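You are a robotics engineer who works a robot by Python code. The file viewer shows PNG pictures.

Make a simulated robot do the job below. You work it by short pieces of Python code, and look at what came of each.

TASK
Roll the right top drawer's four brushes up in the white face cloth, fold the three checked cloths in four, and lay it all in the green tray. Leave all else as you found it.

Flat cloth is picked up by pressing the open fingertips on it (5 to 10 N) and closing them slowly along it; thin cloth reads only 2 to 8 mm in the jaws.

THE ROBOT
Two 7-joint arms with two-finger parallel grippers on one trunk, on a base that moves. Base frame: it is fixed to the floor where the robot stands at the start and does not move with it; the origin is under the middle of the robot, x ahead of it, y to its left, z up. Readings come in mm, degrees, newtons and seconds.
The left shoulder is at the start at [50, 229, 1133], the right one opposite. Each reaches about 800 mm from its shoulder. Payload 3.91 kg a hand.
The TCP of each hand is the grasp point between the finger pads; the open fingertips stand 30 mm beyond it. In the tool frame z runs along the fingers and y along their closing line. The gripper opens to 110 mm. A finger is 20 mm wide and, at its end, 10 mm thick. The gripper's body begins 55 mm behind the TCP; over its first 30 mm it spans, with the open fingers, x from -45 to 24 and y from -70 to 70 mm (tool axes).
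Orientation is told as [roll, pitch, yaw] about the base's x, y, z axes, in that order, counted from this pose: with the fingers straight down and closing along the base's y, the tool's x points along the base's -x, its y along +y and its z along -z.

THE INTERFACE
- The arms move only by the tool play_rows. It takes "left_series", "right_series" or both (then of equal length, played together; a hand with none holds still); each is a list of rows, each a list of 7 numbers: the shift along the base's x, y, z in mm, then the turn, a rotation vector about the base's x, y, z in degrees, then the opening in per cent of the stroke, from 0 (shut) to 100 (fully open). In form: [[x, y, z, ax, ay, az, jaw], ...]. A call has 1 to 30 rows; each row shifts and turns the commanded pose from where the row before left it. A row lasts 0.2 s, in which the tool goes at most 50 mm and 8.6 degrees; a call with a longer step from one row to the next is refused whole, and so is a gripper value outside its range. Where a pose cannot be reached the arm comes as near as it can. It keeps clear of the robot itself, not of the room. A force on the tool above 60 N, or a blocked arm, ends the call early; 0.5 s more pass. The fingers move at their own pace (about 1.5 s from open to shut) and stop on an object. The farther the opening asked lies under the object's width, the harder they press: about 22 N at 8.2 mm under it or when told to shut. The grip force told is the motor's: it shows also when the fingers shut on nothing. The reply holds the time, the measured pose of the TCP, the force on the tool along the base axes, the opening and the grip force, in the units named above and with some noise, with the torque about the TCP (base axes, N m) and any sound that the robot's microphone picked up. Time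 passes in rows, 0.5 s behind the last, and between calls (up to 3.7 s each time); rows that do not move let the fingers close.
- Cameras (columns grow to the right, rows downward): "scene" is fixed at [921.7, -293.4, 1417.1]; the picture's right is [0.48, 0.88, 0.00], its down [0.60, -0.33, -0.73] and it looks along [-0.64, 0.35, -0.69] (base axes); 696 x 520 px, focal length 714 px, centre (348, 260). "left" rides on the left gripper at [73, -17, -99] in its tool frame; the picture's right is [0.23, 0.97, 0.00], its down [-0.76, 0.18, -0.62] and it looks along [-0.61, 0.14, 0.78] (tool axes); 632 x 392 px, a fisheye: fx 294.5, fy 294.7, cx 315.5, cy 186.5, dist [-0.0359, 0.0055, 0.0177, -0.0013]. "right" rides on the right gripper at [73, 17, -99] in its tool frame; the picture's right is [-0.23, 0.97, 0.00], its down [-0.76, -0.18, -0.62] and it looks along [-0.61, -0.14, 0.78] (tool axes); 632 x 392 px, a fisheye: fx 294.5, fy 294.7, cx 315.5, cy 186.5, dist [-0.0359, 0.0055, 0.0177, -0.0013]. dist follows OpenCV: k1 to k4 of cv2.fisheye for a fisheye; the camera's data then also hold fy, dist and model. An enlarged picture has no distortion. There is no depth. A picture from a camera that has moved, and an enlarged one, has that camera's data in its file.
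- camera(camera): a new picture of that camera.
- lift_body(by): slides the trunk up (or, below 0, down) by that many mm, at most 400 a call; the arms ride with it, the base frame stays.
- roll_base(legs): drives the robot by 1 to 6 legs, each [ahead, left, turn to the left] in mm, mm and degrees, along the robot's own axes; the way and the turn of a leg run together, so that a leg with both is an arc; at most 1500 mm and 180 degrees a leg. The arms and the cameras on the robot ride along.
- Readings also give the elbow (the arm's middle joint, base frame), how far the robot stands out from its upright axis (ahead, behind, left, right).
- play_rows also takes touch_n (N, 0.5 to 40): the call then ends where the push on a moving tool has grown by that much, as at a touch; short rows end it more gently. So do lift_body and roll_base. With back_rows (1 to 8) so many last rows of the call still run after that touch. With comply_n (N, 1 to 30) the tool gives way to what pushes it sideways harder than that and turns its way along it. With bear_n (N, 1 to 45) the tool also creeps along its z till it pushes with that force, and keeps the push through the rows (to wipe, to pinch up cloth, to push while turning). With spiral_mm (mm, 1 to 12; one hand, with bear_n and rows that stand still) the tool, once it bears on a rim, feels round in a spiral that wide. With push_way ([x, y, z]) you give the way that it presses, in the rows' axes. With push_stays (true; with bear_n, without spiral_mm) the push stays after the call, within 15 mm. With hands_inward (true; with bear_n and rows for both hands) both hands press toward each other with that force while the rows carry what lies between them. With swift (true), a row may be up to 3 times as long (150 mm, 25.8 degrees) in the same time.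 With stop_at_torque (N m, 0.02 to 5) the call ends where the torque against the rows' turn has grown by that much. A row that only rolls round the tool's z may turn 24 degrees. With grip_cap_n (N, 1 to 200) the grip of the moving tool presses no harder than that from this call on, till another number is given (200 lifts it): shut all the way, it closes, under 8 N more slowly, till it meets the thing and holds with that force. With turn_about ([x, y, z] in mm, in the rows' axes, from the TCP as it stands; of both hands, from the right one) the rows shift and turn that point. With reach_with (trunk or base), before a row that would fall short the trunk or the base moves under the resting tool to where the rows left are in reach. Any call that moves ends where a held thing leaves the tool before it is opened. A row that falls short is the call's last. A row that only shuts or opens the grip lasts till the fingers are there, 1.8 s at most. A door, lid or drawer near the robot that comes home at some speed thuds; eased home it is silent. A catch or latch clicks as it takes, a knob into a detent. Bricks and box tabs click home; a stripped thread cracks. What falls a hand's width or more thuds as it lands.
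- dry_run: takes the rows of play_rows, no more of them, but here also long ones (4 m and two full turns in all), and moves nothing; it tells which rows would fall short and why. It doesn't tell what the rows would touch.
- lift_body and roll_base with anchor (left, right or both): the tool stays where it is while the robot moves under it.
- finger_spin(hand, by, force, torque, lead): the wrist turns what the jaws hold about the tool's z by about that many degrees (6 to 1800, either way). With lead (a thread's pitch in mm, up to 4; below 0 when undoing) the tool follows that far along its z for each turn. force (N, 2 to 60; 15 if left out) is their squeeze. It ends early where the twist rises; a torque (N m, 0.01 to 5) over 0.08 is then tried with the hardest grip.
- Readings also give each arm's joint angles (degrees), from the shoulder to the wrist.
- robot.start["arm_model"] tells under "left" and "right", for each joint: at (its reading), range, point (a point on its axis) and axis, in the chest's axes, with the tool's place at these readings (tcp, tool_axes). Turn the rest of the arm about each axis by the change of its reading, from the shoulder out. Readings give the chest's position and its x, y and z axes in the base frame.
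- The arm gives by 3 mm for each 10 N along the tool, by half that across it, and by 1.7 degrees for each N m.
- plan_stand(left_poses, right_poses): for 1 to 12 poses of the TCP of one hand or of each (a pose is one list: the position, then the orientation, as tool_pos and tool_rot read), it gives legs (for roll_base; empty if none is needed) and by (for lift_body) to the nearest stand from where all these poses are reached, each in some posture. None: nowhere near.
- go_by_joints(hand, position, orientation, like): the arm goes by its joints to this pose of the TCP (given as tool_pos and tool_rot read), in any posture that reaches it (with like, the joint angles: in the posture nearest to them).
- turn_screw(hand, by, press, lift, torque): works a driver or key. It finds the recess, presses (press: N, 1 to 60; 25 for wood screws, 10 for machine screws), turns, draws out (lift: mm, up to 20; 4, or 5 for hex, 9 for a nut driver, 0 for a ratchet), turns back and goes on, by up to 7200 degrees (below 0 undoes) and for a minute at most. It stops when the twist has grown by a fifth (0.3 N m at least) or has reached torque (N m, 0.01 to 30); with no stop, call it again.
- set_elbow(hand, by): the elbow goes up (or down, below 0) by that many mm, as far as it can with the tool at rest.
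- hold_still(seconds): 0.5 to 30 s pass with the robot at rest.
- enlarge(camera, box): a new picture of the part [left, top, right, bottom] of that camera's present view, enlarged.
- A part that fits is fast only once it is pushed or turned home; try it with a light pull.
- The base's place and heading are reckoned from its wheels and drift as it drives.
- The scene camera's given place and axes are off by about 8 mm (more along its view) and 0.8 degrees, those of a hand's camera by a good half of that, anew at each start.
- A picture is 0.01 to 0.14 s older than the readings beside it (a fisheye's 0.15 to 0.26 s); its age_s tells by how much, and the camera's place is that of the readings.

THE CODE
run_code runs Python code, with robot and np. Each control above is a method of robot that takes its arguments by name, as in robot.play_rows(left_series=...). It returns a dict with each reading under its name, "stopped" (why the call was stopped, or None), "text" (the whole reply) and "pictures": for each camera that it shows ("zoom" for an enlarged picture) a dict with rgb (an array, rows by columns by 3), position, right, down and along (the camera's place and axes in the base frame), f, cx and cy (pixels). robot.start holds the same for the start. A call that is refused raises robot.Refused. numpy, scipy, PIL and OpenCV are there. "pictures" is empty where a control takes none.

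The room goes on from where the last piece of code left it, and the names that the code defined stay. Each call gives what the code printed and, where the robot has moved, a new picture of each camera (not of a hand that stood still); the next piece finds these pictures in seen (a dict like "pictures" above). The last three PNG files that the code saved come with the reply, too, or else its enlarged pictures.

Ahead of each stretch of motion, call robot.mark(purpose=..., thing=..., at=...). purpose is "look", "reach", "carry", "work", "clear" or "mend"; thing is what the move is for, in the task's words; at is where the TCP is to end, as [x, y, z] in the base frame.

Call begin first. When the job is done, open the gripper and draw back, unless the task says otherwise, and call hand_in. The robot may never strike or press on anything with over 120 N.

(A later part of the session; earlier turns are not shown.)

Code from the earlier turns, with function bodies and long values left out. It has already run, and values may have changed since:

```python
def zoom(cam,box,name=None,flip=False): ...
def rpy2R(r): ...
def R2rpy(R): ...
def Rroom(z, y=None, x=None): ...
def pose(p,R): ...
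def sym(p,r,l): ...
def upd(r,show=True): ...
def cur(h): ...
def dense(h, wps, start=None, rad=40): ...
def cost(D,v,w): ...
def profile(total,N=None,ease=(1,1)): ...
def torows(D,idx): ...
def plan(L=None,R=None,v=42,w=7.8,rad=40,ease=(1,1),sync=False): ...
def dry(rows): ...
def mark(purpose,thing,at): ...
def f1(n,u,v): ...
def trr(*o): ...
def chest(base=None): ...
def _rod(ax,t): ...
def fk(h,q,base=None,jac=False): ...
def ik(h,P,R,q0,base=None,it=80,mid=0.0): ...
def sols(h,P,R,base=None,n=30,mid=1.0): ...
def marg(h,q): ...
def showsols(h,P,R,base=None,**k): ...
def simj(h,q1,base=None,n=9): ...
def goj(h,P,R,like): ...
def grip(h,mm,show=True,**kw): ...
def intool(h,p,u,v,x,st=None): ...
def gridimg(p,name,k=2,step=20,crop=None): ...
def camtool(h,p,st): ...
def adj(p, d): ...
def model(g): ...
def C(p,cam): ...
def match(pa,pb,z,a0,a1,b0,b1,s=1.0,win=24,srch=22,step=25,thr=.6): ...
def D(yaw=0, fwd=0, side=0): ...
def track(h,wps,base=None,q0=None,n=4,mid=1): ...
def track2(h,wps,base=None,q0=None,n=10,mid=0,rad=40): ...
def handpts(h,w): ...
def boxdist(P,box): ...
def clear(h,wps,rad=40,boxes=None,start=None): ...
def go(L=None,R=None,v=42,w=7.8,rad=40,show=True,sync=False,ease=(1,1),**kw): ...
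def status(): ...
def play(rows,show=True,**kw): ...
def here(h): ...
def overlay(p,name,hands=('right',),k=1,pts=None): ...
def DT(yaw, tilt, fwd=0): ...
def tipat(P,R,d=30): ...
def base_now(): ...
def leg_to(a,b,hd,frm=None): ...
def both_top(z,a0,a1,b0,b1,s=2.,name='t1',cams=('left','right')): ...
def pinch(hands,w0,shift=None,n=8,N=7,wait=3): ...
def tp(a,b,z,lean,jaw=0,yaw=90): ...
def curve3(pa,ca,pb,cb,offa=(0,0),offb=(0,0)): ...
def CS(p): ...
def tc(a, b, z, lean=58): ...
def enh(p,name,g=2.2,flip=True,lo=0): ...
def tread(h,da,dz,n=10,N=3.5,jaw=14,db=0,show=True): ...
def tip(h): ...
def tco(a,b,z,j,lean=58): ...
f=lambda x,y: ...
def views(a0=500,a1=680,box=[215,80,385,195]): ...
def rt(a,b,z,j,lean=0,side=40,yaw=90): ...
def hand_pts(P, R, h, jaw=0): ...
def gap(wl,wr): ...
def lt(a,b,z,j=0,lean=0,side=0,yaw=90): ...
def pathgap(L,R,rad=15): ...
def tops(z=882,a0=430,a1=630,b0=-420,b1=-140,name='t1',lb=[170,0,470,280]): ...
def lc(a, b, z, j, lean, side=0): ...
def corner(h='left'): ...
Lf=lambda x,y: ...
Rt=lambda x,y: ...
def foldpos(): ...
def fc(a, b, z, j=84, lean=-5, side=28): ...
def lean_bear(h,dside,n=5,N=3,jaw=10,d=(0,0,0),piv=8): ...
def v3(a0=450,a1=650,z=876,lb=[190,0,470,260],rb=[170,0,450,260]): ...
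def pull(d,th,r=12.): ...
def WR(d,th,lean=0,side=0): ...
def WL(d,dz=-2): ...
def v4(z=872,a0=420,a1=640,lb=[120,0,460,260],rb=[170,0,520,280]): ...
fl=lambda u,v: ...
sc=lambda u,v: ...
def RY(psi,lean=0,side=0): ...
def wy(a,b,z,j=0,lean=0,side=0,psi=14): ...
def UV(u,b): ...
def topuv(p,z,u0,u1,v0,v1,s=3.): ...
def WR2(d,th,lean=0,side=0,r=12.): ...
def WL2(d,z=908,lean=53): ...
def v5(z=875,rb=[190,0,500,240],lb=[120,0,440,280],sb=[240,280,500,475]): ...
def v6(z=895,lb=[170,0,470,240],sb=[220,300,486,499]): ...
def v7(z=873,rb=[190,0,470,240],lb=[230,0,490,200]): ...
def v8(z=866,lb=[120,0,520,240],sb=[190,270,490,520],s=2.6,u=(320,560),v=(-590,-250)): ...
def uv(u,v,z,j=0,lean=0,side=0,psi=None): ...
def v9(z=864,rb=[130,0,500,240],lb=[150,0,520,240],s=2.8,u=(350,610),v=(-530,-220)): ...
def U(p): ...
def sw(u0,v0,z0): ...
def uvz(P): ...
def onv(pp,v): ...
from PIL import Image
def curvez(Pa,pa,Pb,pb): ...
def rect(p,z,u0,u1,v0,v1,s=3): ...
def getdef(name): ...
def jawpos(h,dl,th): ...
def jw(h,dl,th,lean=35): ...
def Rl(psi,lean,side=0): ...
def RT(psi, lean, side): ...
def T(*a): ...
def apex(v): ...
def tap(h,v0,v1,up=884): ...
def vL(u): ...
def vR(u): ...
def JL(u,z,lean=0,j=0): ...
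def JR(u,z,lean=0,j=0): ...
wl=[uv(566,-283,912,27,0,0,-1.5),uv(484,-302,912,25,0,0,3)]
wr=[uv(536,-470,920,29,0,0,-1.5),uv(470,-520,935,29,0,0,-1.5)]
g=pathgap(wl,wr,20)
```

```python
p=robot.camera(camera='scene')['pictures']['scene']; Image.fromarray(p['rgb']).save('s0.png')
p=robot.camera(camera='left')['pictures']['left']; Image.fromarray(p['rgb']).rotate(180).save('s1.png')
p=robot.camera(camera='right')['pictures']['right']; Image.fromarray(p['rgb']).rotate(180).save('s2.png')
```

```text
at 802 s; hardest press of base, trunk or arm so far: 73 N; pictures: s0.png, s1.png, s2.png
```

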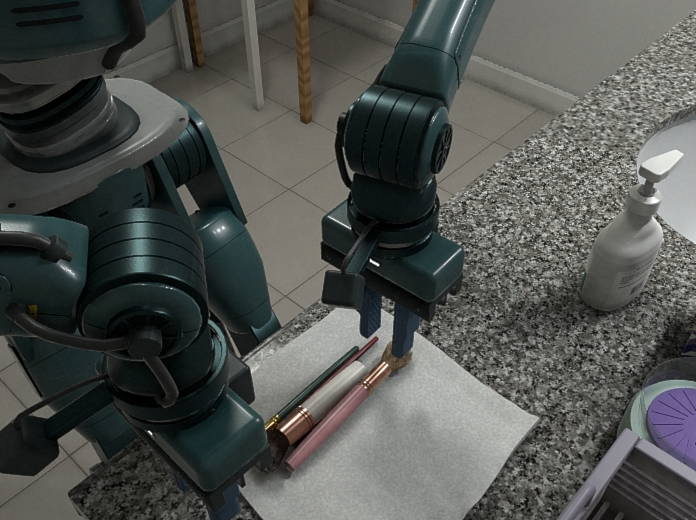

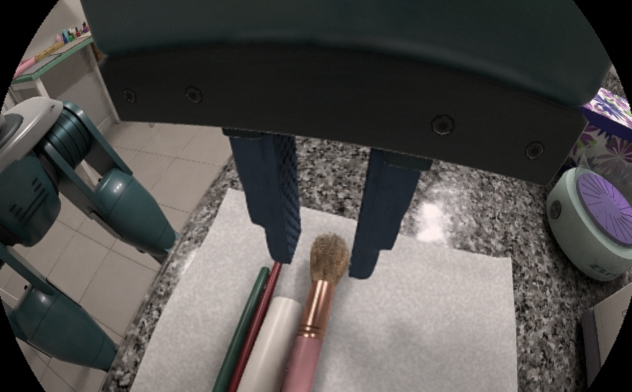

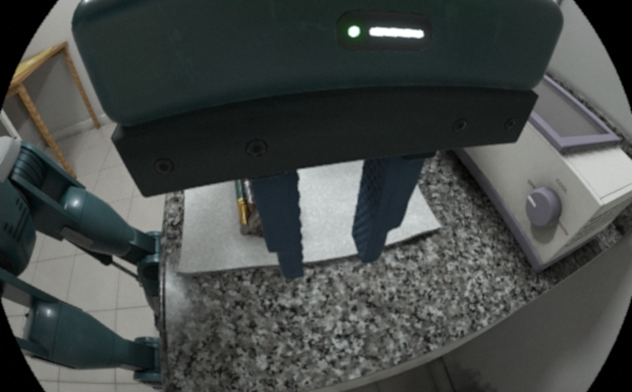

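```python
w=uv(483,-304,866.5,24,0,0,3.5)
mark('reach','pink brush',w[0])
go(L=[w],v=25,touch_n=6)
grip('left',5)
v9(868,u=(350,560),v=(-520,-220),s=3)
```

```text
t=804.7
 left: [ 519.3 -238.3  896.1] z[ 0.  0. -1.] y[-1.   -0.06 -0.  ] F[-0.8  0.5  0.2] w=25.7 g=0.1 q=[96, 8, -121, 85, -80, 61, -14] elb=[ 423.    8. 1228.]
 right: [ 533.9 -454.5  965.2] z[ 0.  0. -1.] y[-1.    0.03 -0.  ] F[ 0.2 -0.4  0.4] w=28.6 g=0.1 q=[103, 43, -116, 100, 96, -71, -34] elb=[ 350. -675. 1249.]
 chest [  65. -248. 1204.] hd 0.1
t=805.2
 left: [ 519.4 -238.4  896. ] z[ 0.  0. -1.] y[-1.   -0.06 -0.  ] F[-0.7  0.4  0.2] w=17.2 g=21.9 q=[96, 8, -121, 85, -80, 61, -14] elb=[ 423.    8. 1228.]
 right: [ 533.8 -454.4  965.2] z[ 0.  0. -1.] y[-1.    0.03 -0.  ] F[ 0.3 -0.2  0.5] w=28.6 g=0.1 q=[103, 43, -116, 100, 96, -71, -34] elb=[ 350. -675. 1249.]
 chest [  65. -248. 1204.] hd 0.1
left u,v,z 483.9 -304.1 866.0
right u,v,z 470.1 -520.1 935.2
at 805 s; hardest press of base, trunk or arm so far: 73 N; pictures: scene, left, z1.png, z3.png, t1.png
```

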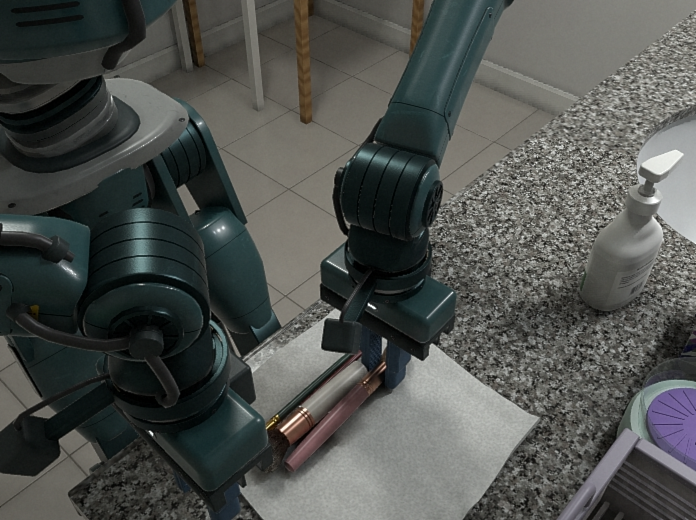

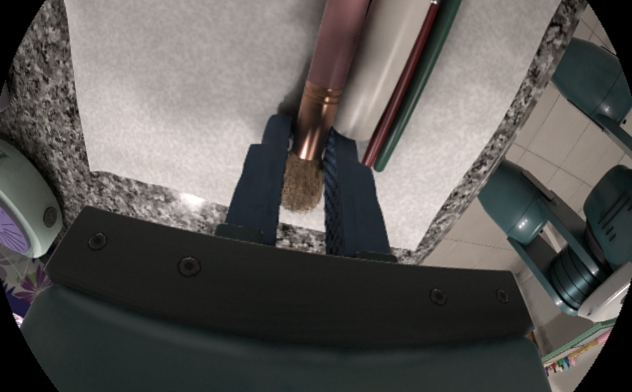

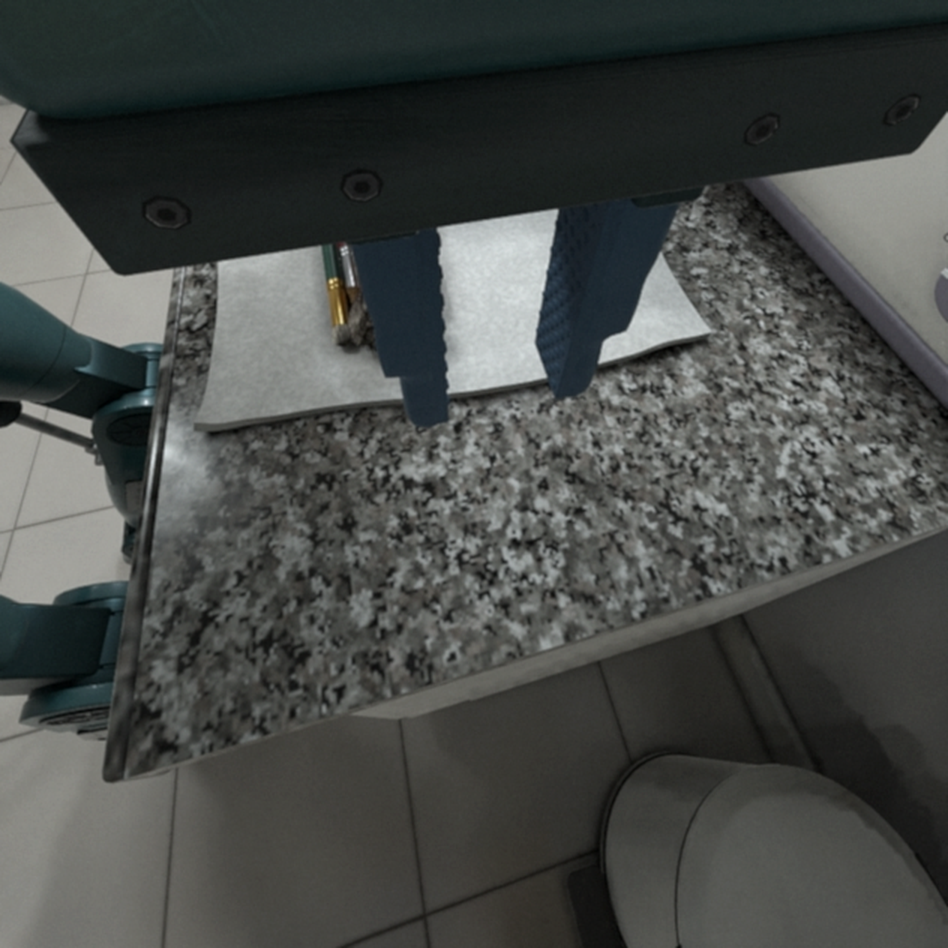

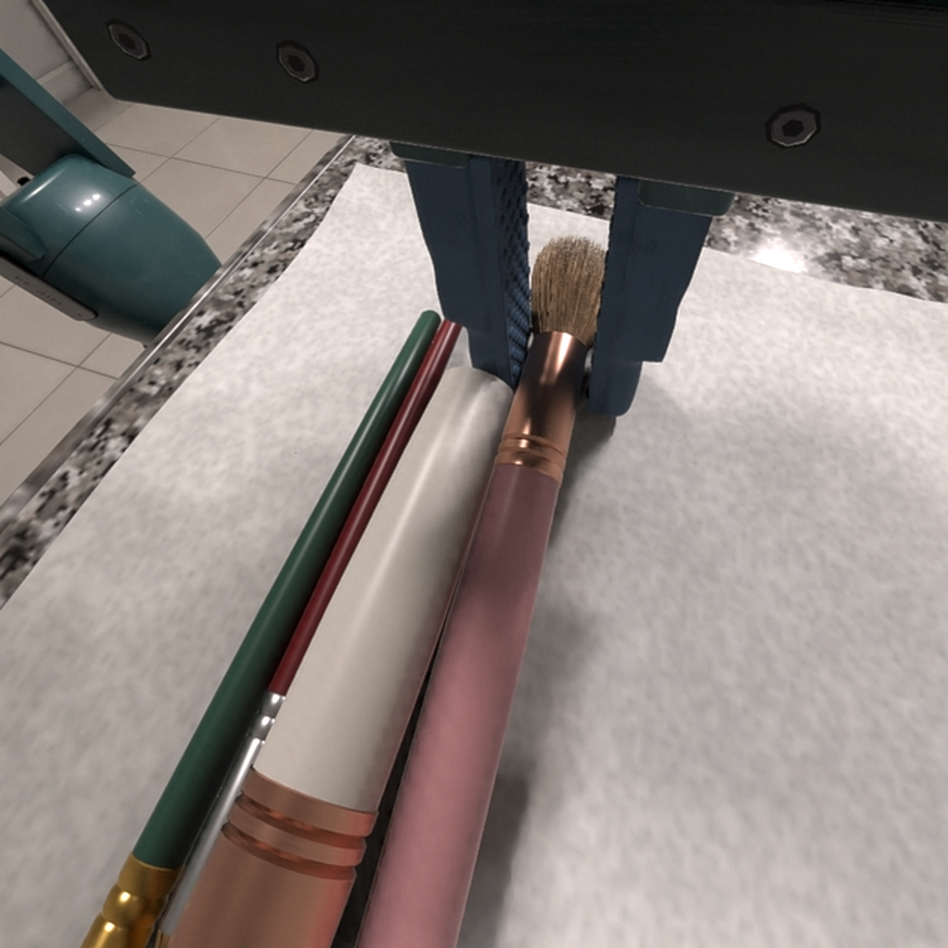

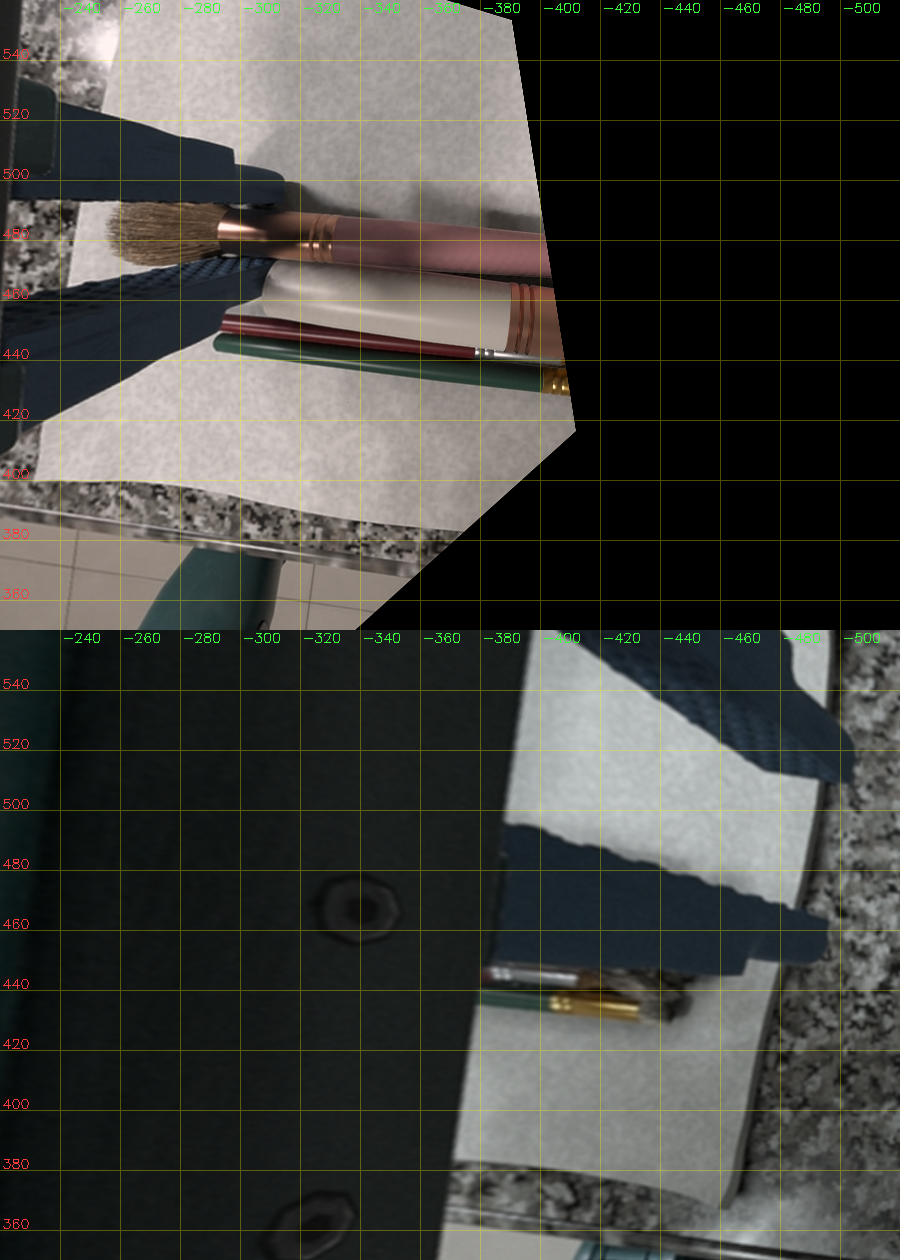

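```python
mark('carry','pink brush',uv(475,-304,867)[0])
go(L=[uv(484,-304,903,5,0,0,3.5)],v=16)
v9(890,u=(350,560),v=(-520,-220),s=3)
```

```text
t=806.6
 left: [ 519.2 -237.9  933.3] z[ 0.  0. -1.] y[-1.   -0.06 -0.  ] F[-0.6  0.4 -0.1] w=17.2 g=22.0 q=[101, 9, -119, 88, -77, 64, -14] elb=[ 419.   15. 1253.]
 right: [ 533.9 -454.3  965.2] z[ 0.  0. -1.] y[-1.    0.03 -0.  ] F[ 0.2 -0.3  0.6] w=28.6 g=0.0 q=[103, 43, -116, 100, 96, -71, -34] elb=[ 350. -675. 1249.]
 chest [  65. -248. 1204.] hd 0.1
left u,v,z 483.8 -303.5 903.3
right u,v,z 470.1 -520.0 935.2
at 807 s; hardest press of base, trunk or arm so far: 73 N; pictures: scene, left, z1.png, z3.png, t1.png
```

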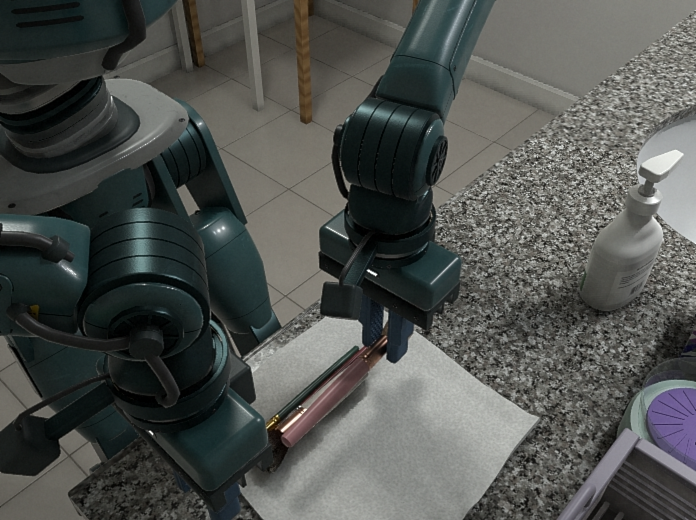

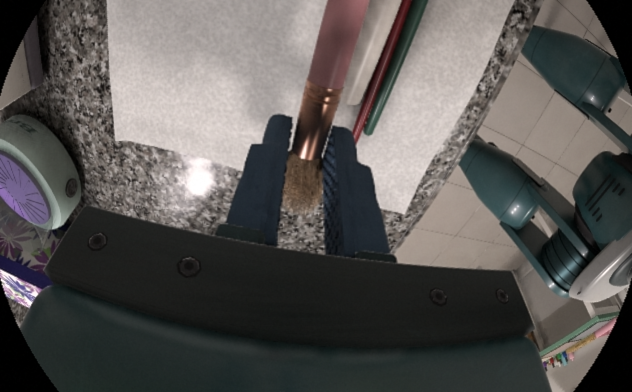

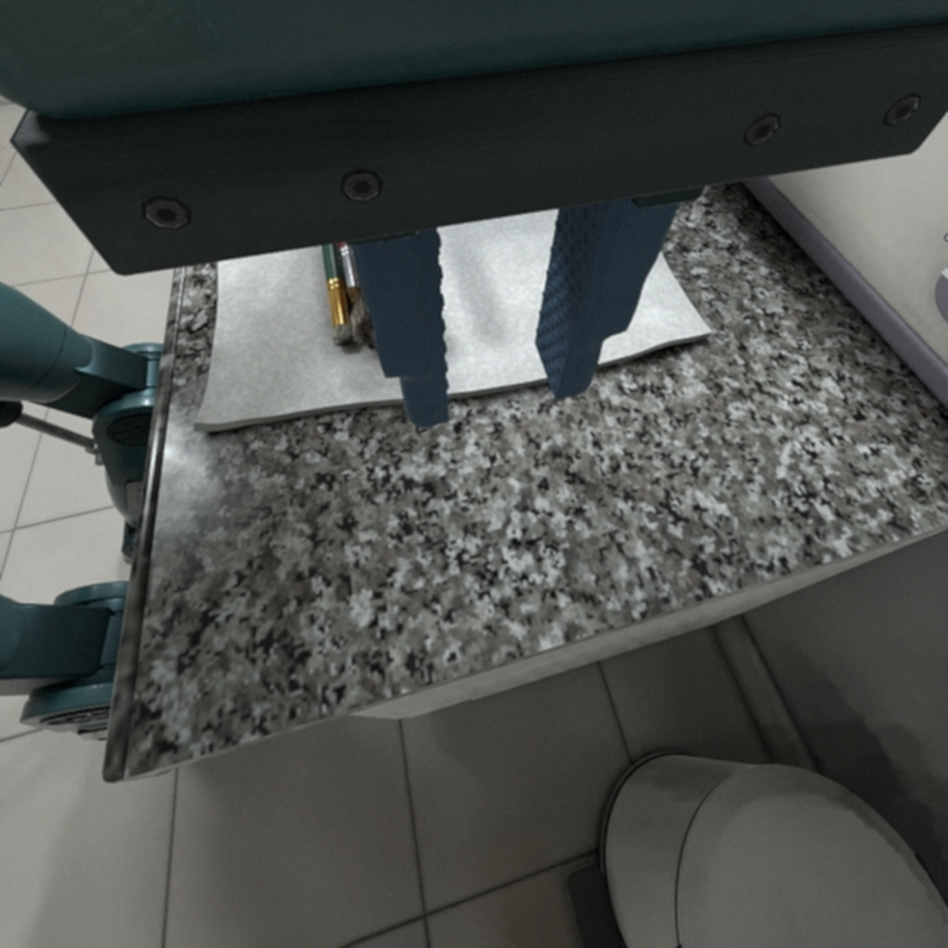

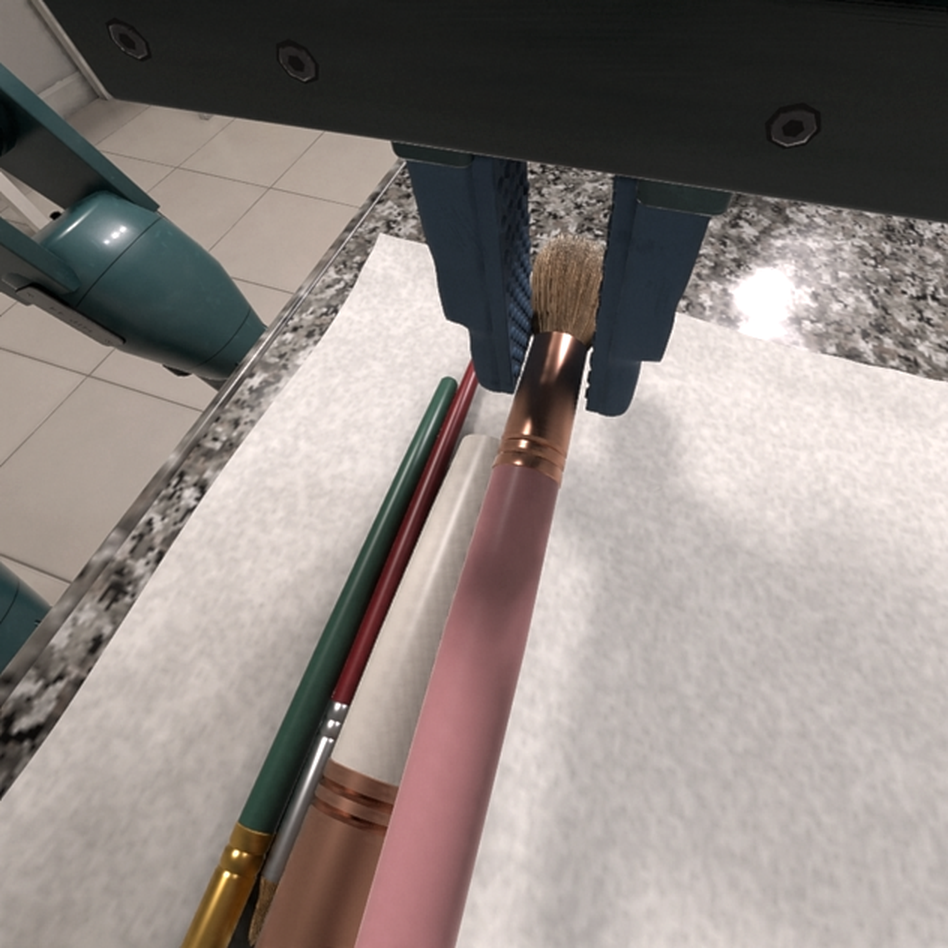

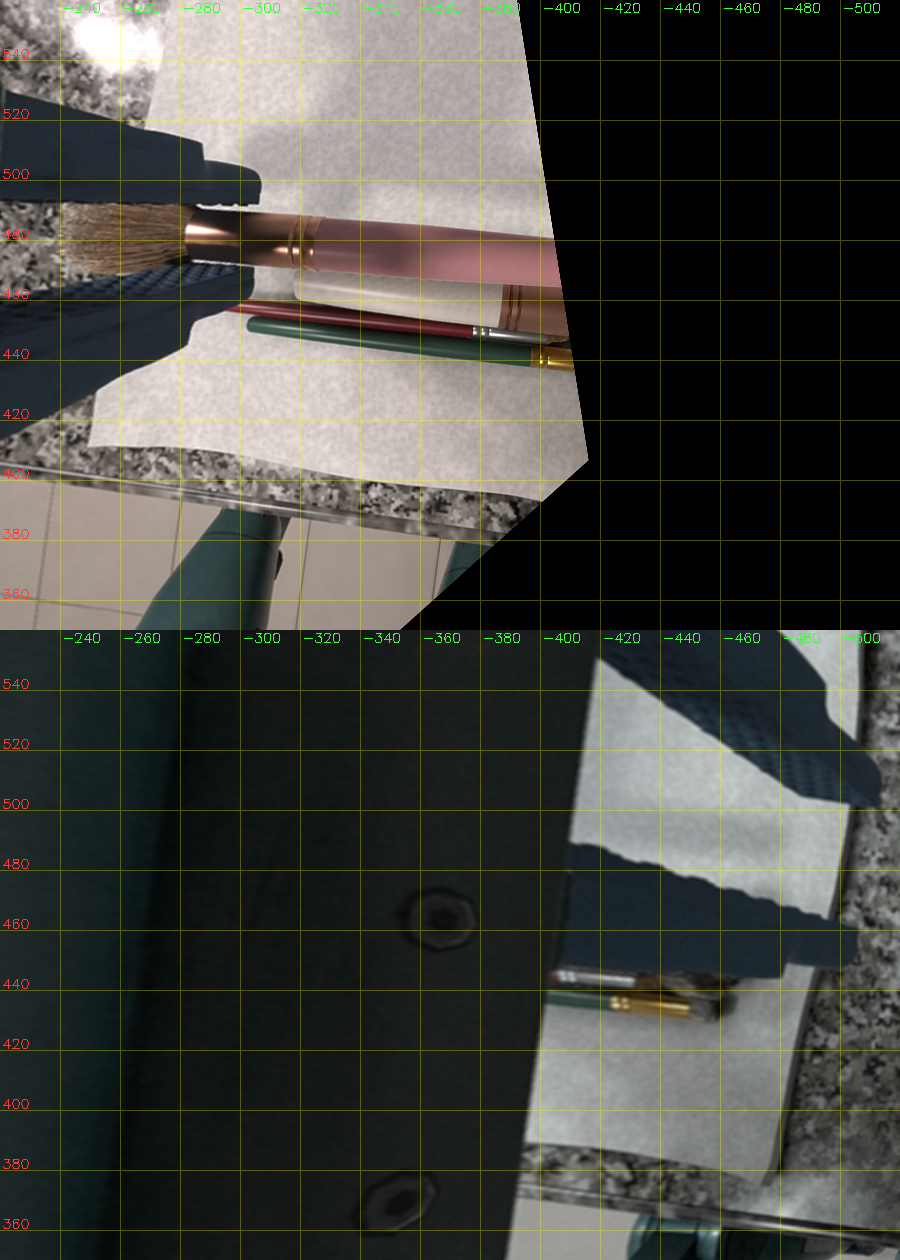

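```python
go(L=[uv(448,-303,902,5,0,0,0),uv(445,-303,877.5,5,0,0,-0.5)],v=14,rad=12,show=False)
go(L=[uv(462,-303,876,5,0,0,-1)],v=3)
v9(874,u=(350,560),v=(-520,-220),s=3)
```

```text
t=810.0
 left: [ 498.4 -240.3  906.1] z[-0.  0. -1.] y[-1.    0.01  0.  ] F[-0.7  0.5  0.1] w=17.2 g=22.1 q=[98, 9, -121, 91, -81, 61, -14] elb=[ 421.   12. 1239.]
 right: [ 533.8 -454.4  964.9] z[ 0.  0. -1.] y[-1.    0.03 -0.  ] F[ 0.2 -0.3  0.4] w=28.6 g=0.1 q=[103, 43, -116, 100, 96, -71, -34] elb=[ 350. -675. 1249.]
 chest [  65. -248. 1204.] hd 0.1
left u,v,z 462.7 -303.2 876.1
right u,v,z 470.1 -520.1 934.9
at 810 s; hardest press of base, trunk or arm so far: 73 N; pictures: scene, left, z1.png, z3.png, t1.png
```

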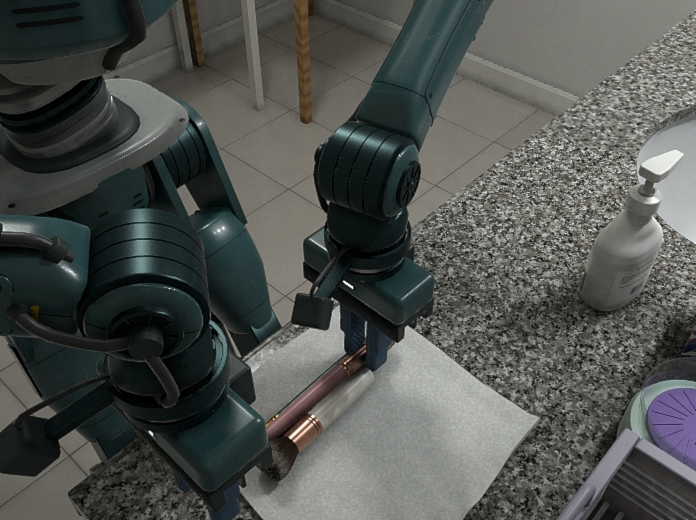

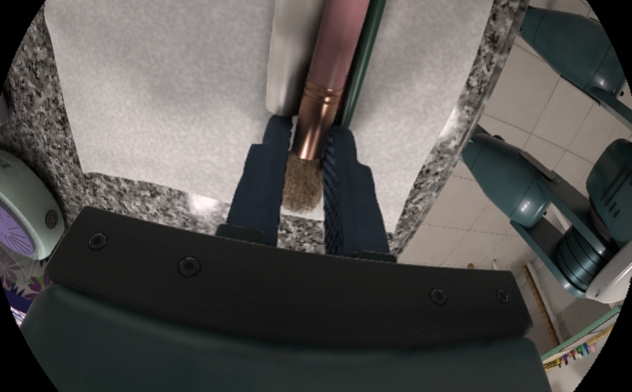

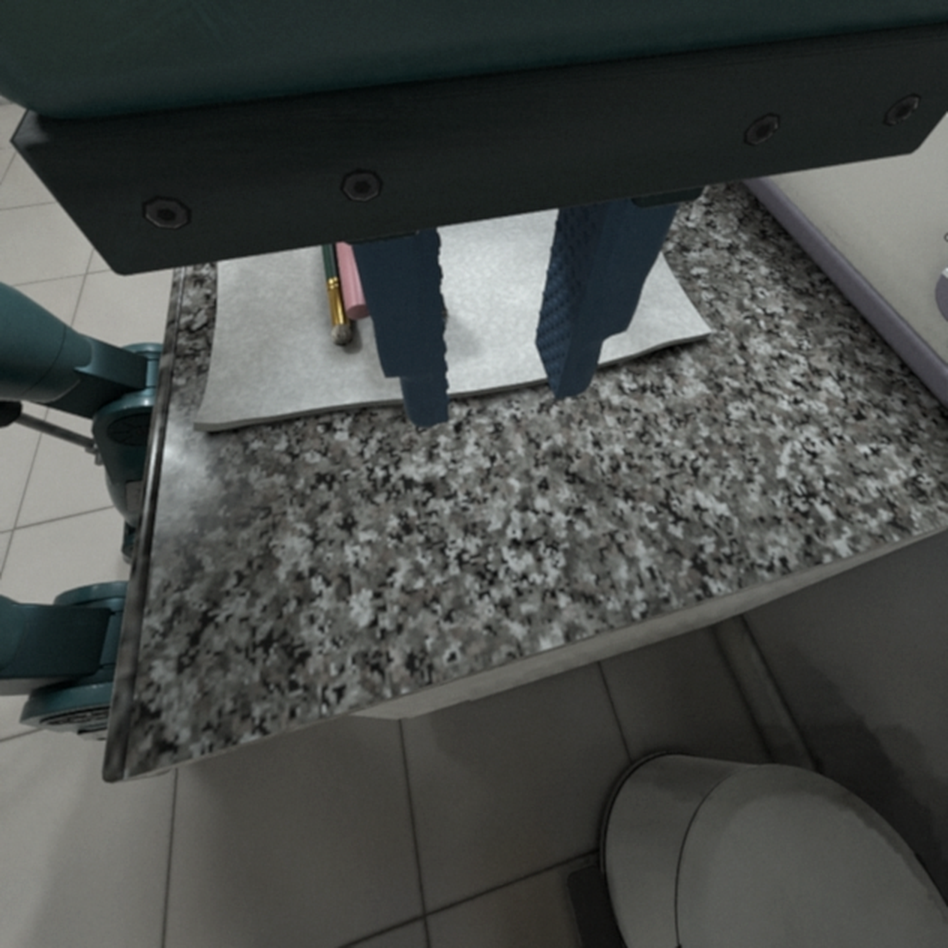

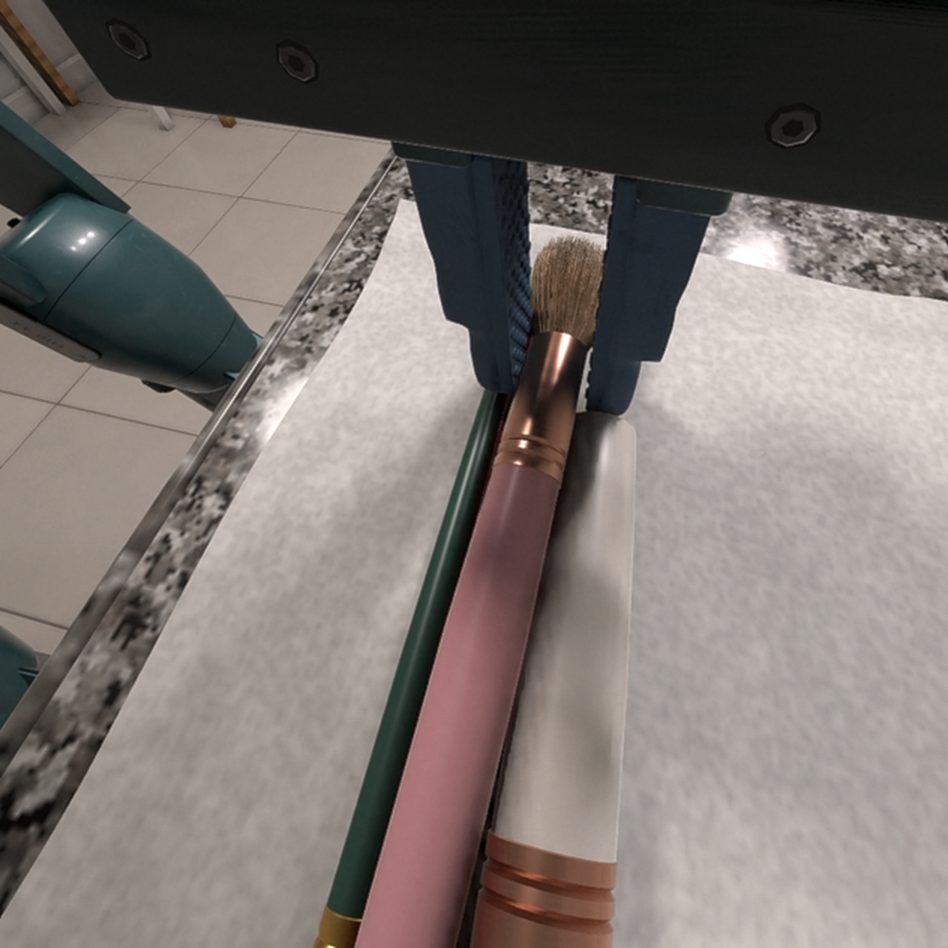

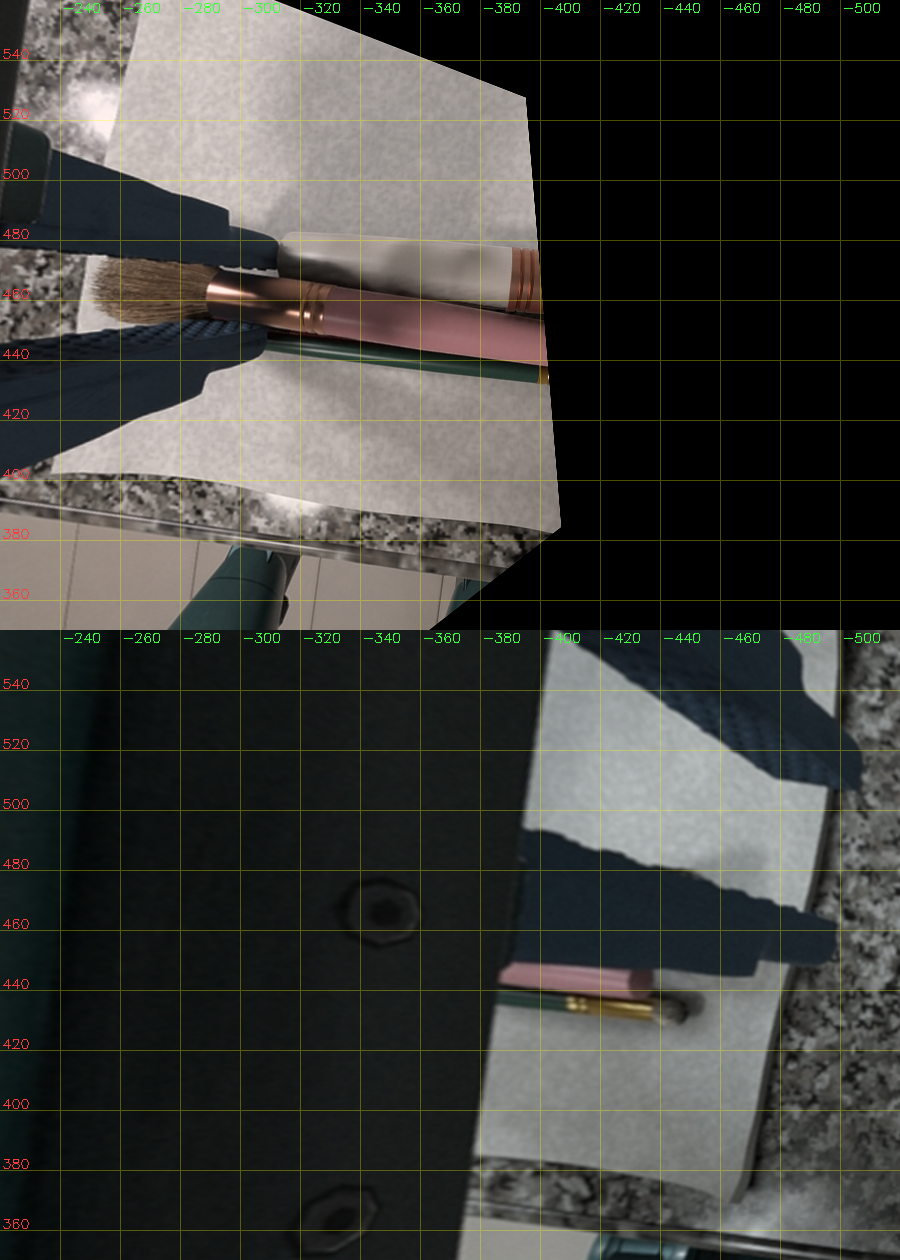

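```python
go(L=[uv(474,-303,874,5,0,0,-2.5),uv(474.5,-303,867,5,0,0,-2.5)],v=3,rad=3)
mark('clear','pink brush',uv(474,-300,905)[0])
grip('left',22,show=False)
go(L=[uv(474.5,-303,905,22,0,0,-2.5)],v=14)
v9(868,u=(350,560),v=(-520,-220),s=3)
```

```text
t=811.8
 left: [ 509.3 -238.5  897.8] z[ 0.   -0.01 -1.  ] y[-1.    0.05 -0.  ] F[-0.8  0.6  0.4] w=17.2 g=21.8 q=[97, 9, -121, 88, -81, 60, -17] elb=[ 422.   12. 1231.]
 right: [ 533.8 -454.5  965. ] z[ 0.  0. -1.] y[-1.    0.03 -0.  ] F[ 0.2 -0.3  0.5] w=28.6 g=0.1 q=[103, 43, -116, 100, 96, -71, -34] elb=[ 350. -675. 1249.]
 chest [  65. -248. 1204.] hd 0.1
t=813.9
 left: [ 510.6 -239.1  934.9] z[-0.  0. -1.] y[-1.    0.04  0.  ] F[-0.8  0.5  0.3] w=22.3 g=0.0 q=[101, 10, -118, 90, -78, 64, -18] elb=[ 419.   18. 1252.]
 right: [ 533.8 -454.4  964.9] z[ 0.  0. -1.] y[-1.    0.03 -0.  ] F[ 0.2 -0.4  0.4] w=28.6 g=0.0 q=[103, 43, -116, 100, 96, -71, -34] elb=[ 350. -675. 1249.]
 chest [  65. -248. 1204.] hd 0.1
left u,v,z 474.9 -303.7 904.9
right u,v,z 470.1 -520.1 934.9
at 814 s; hardest press of base, trunk or arm so far: 73 N; pictures: scene, left, z1.png, z3.png, t1.png
```

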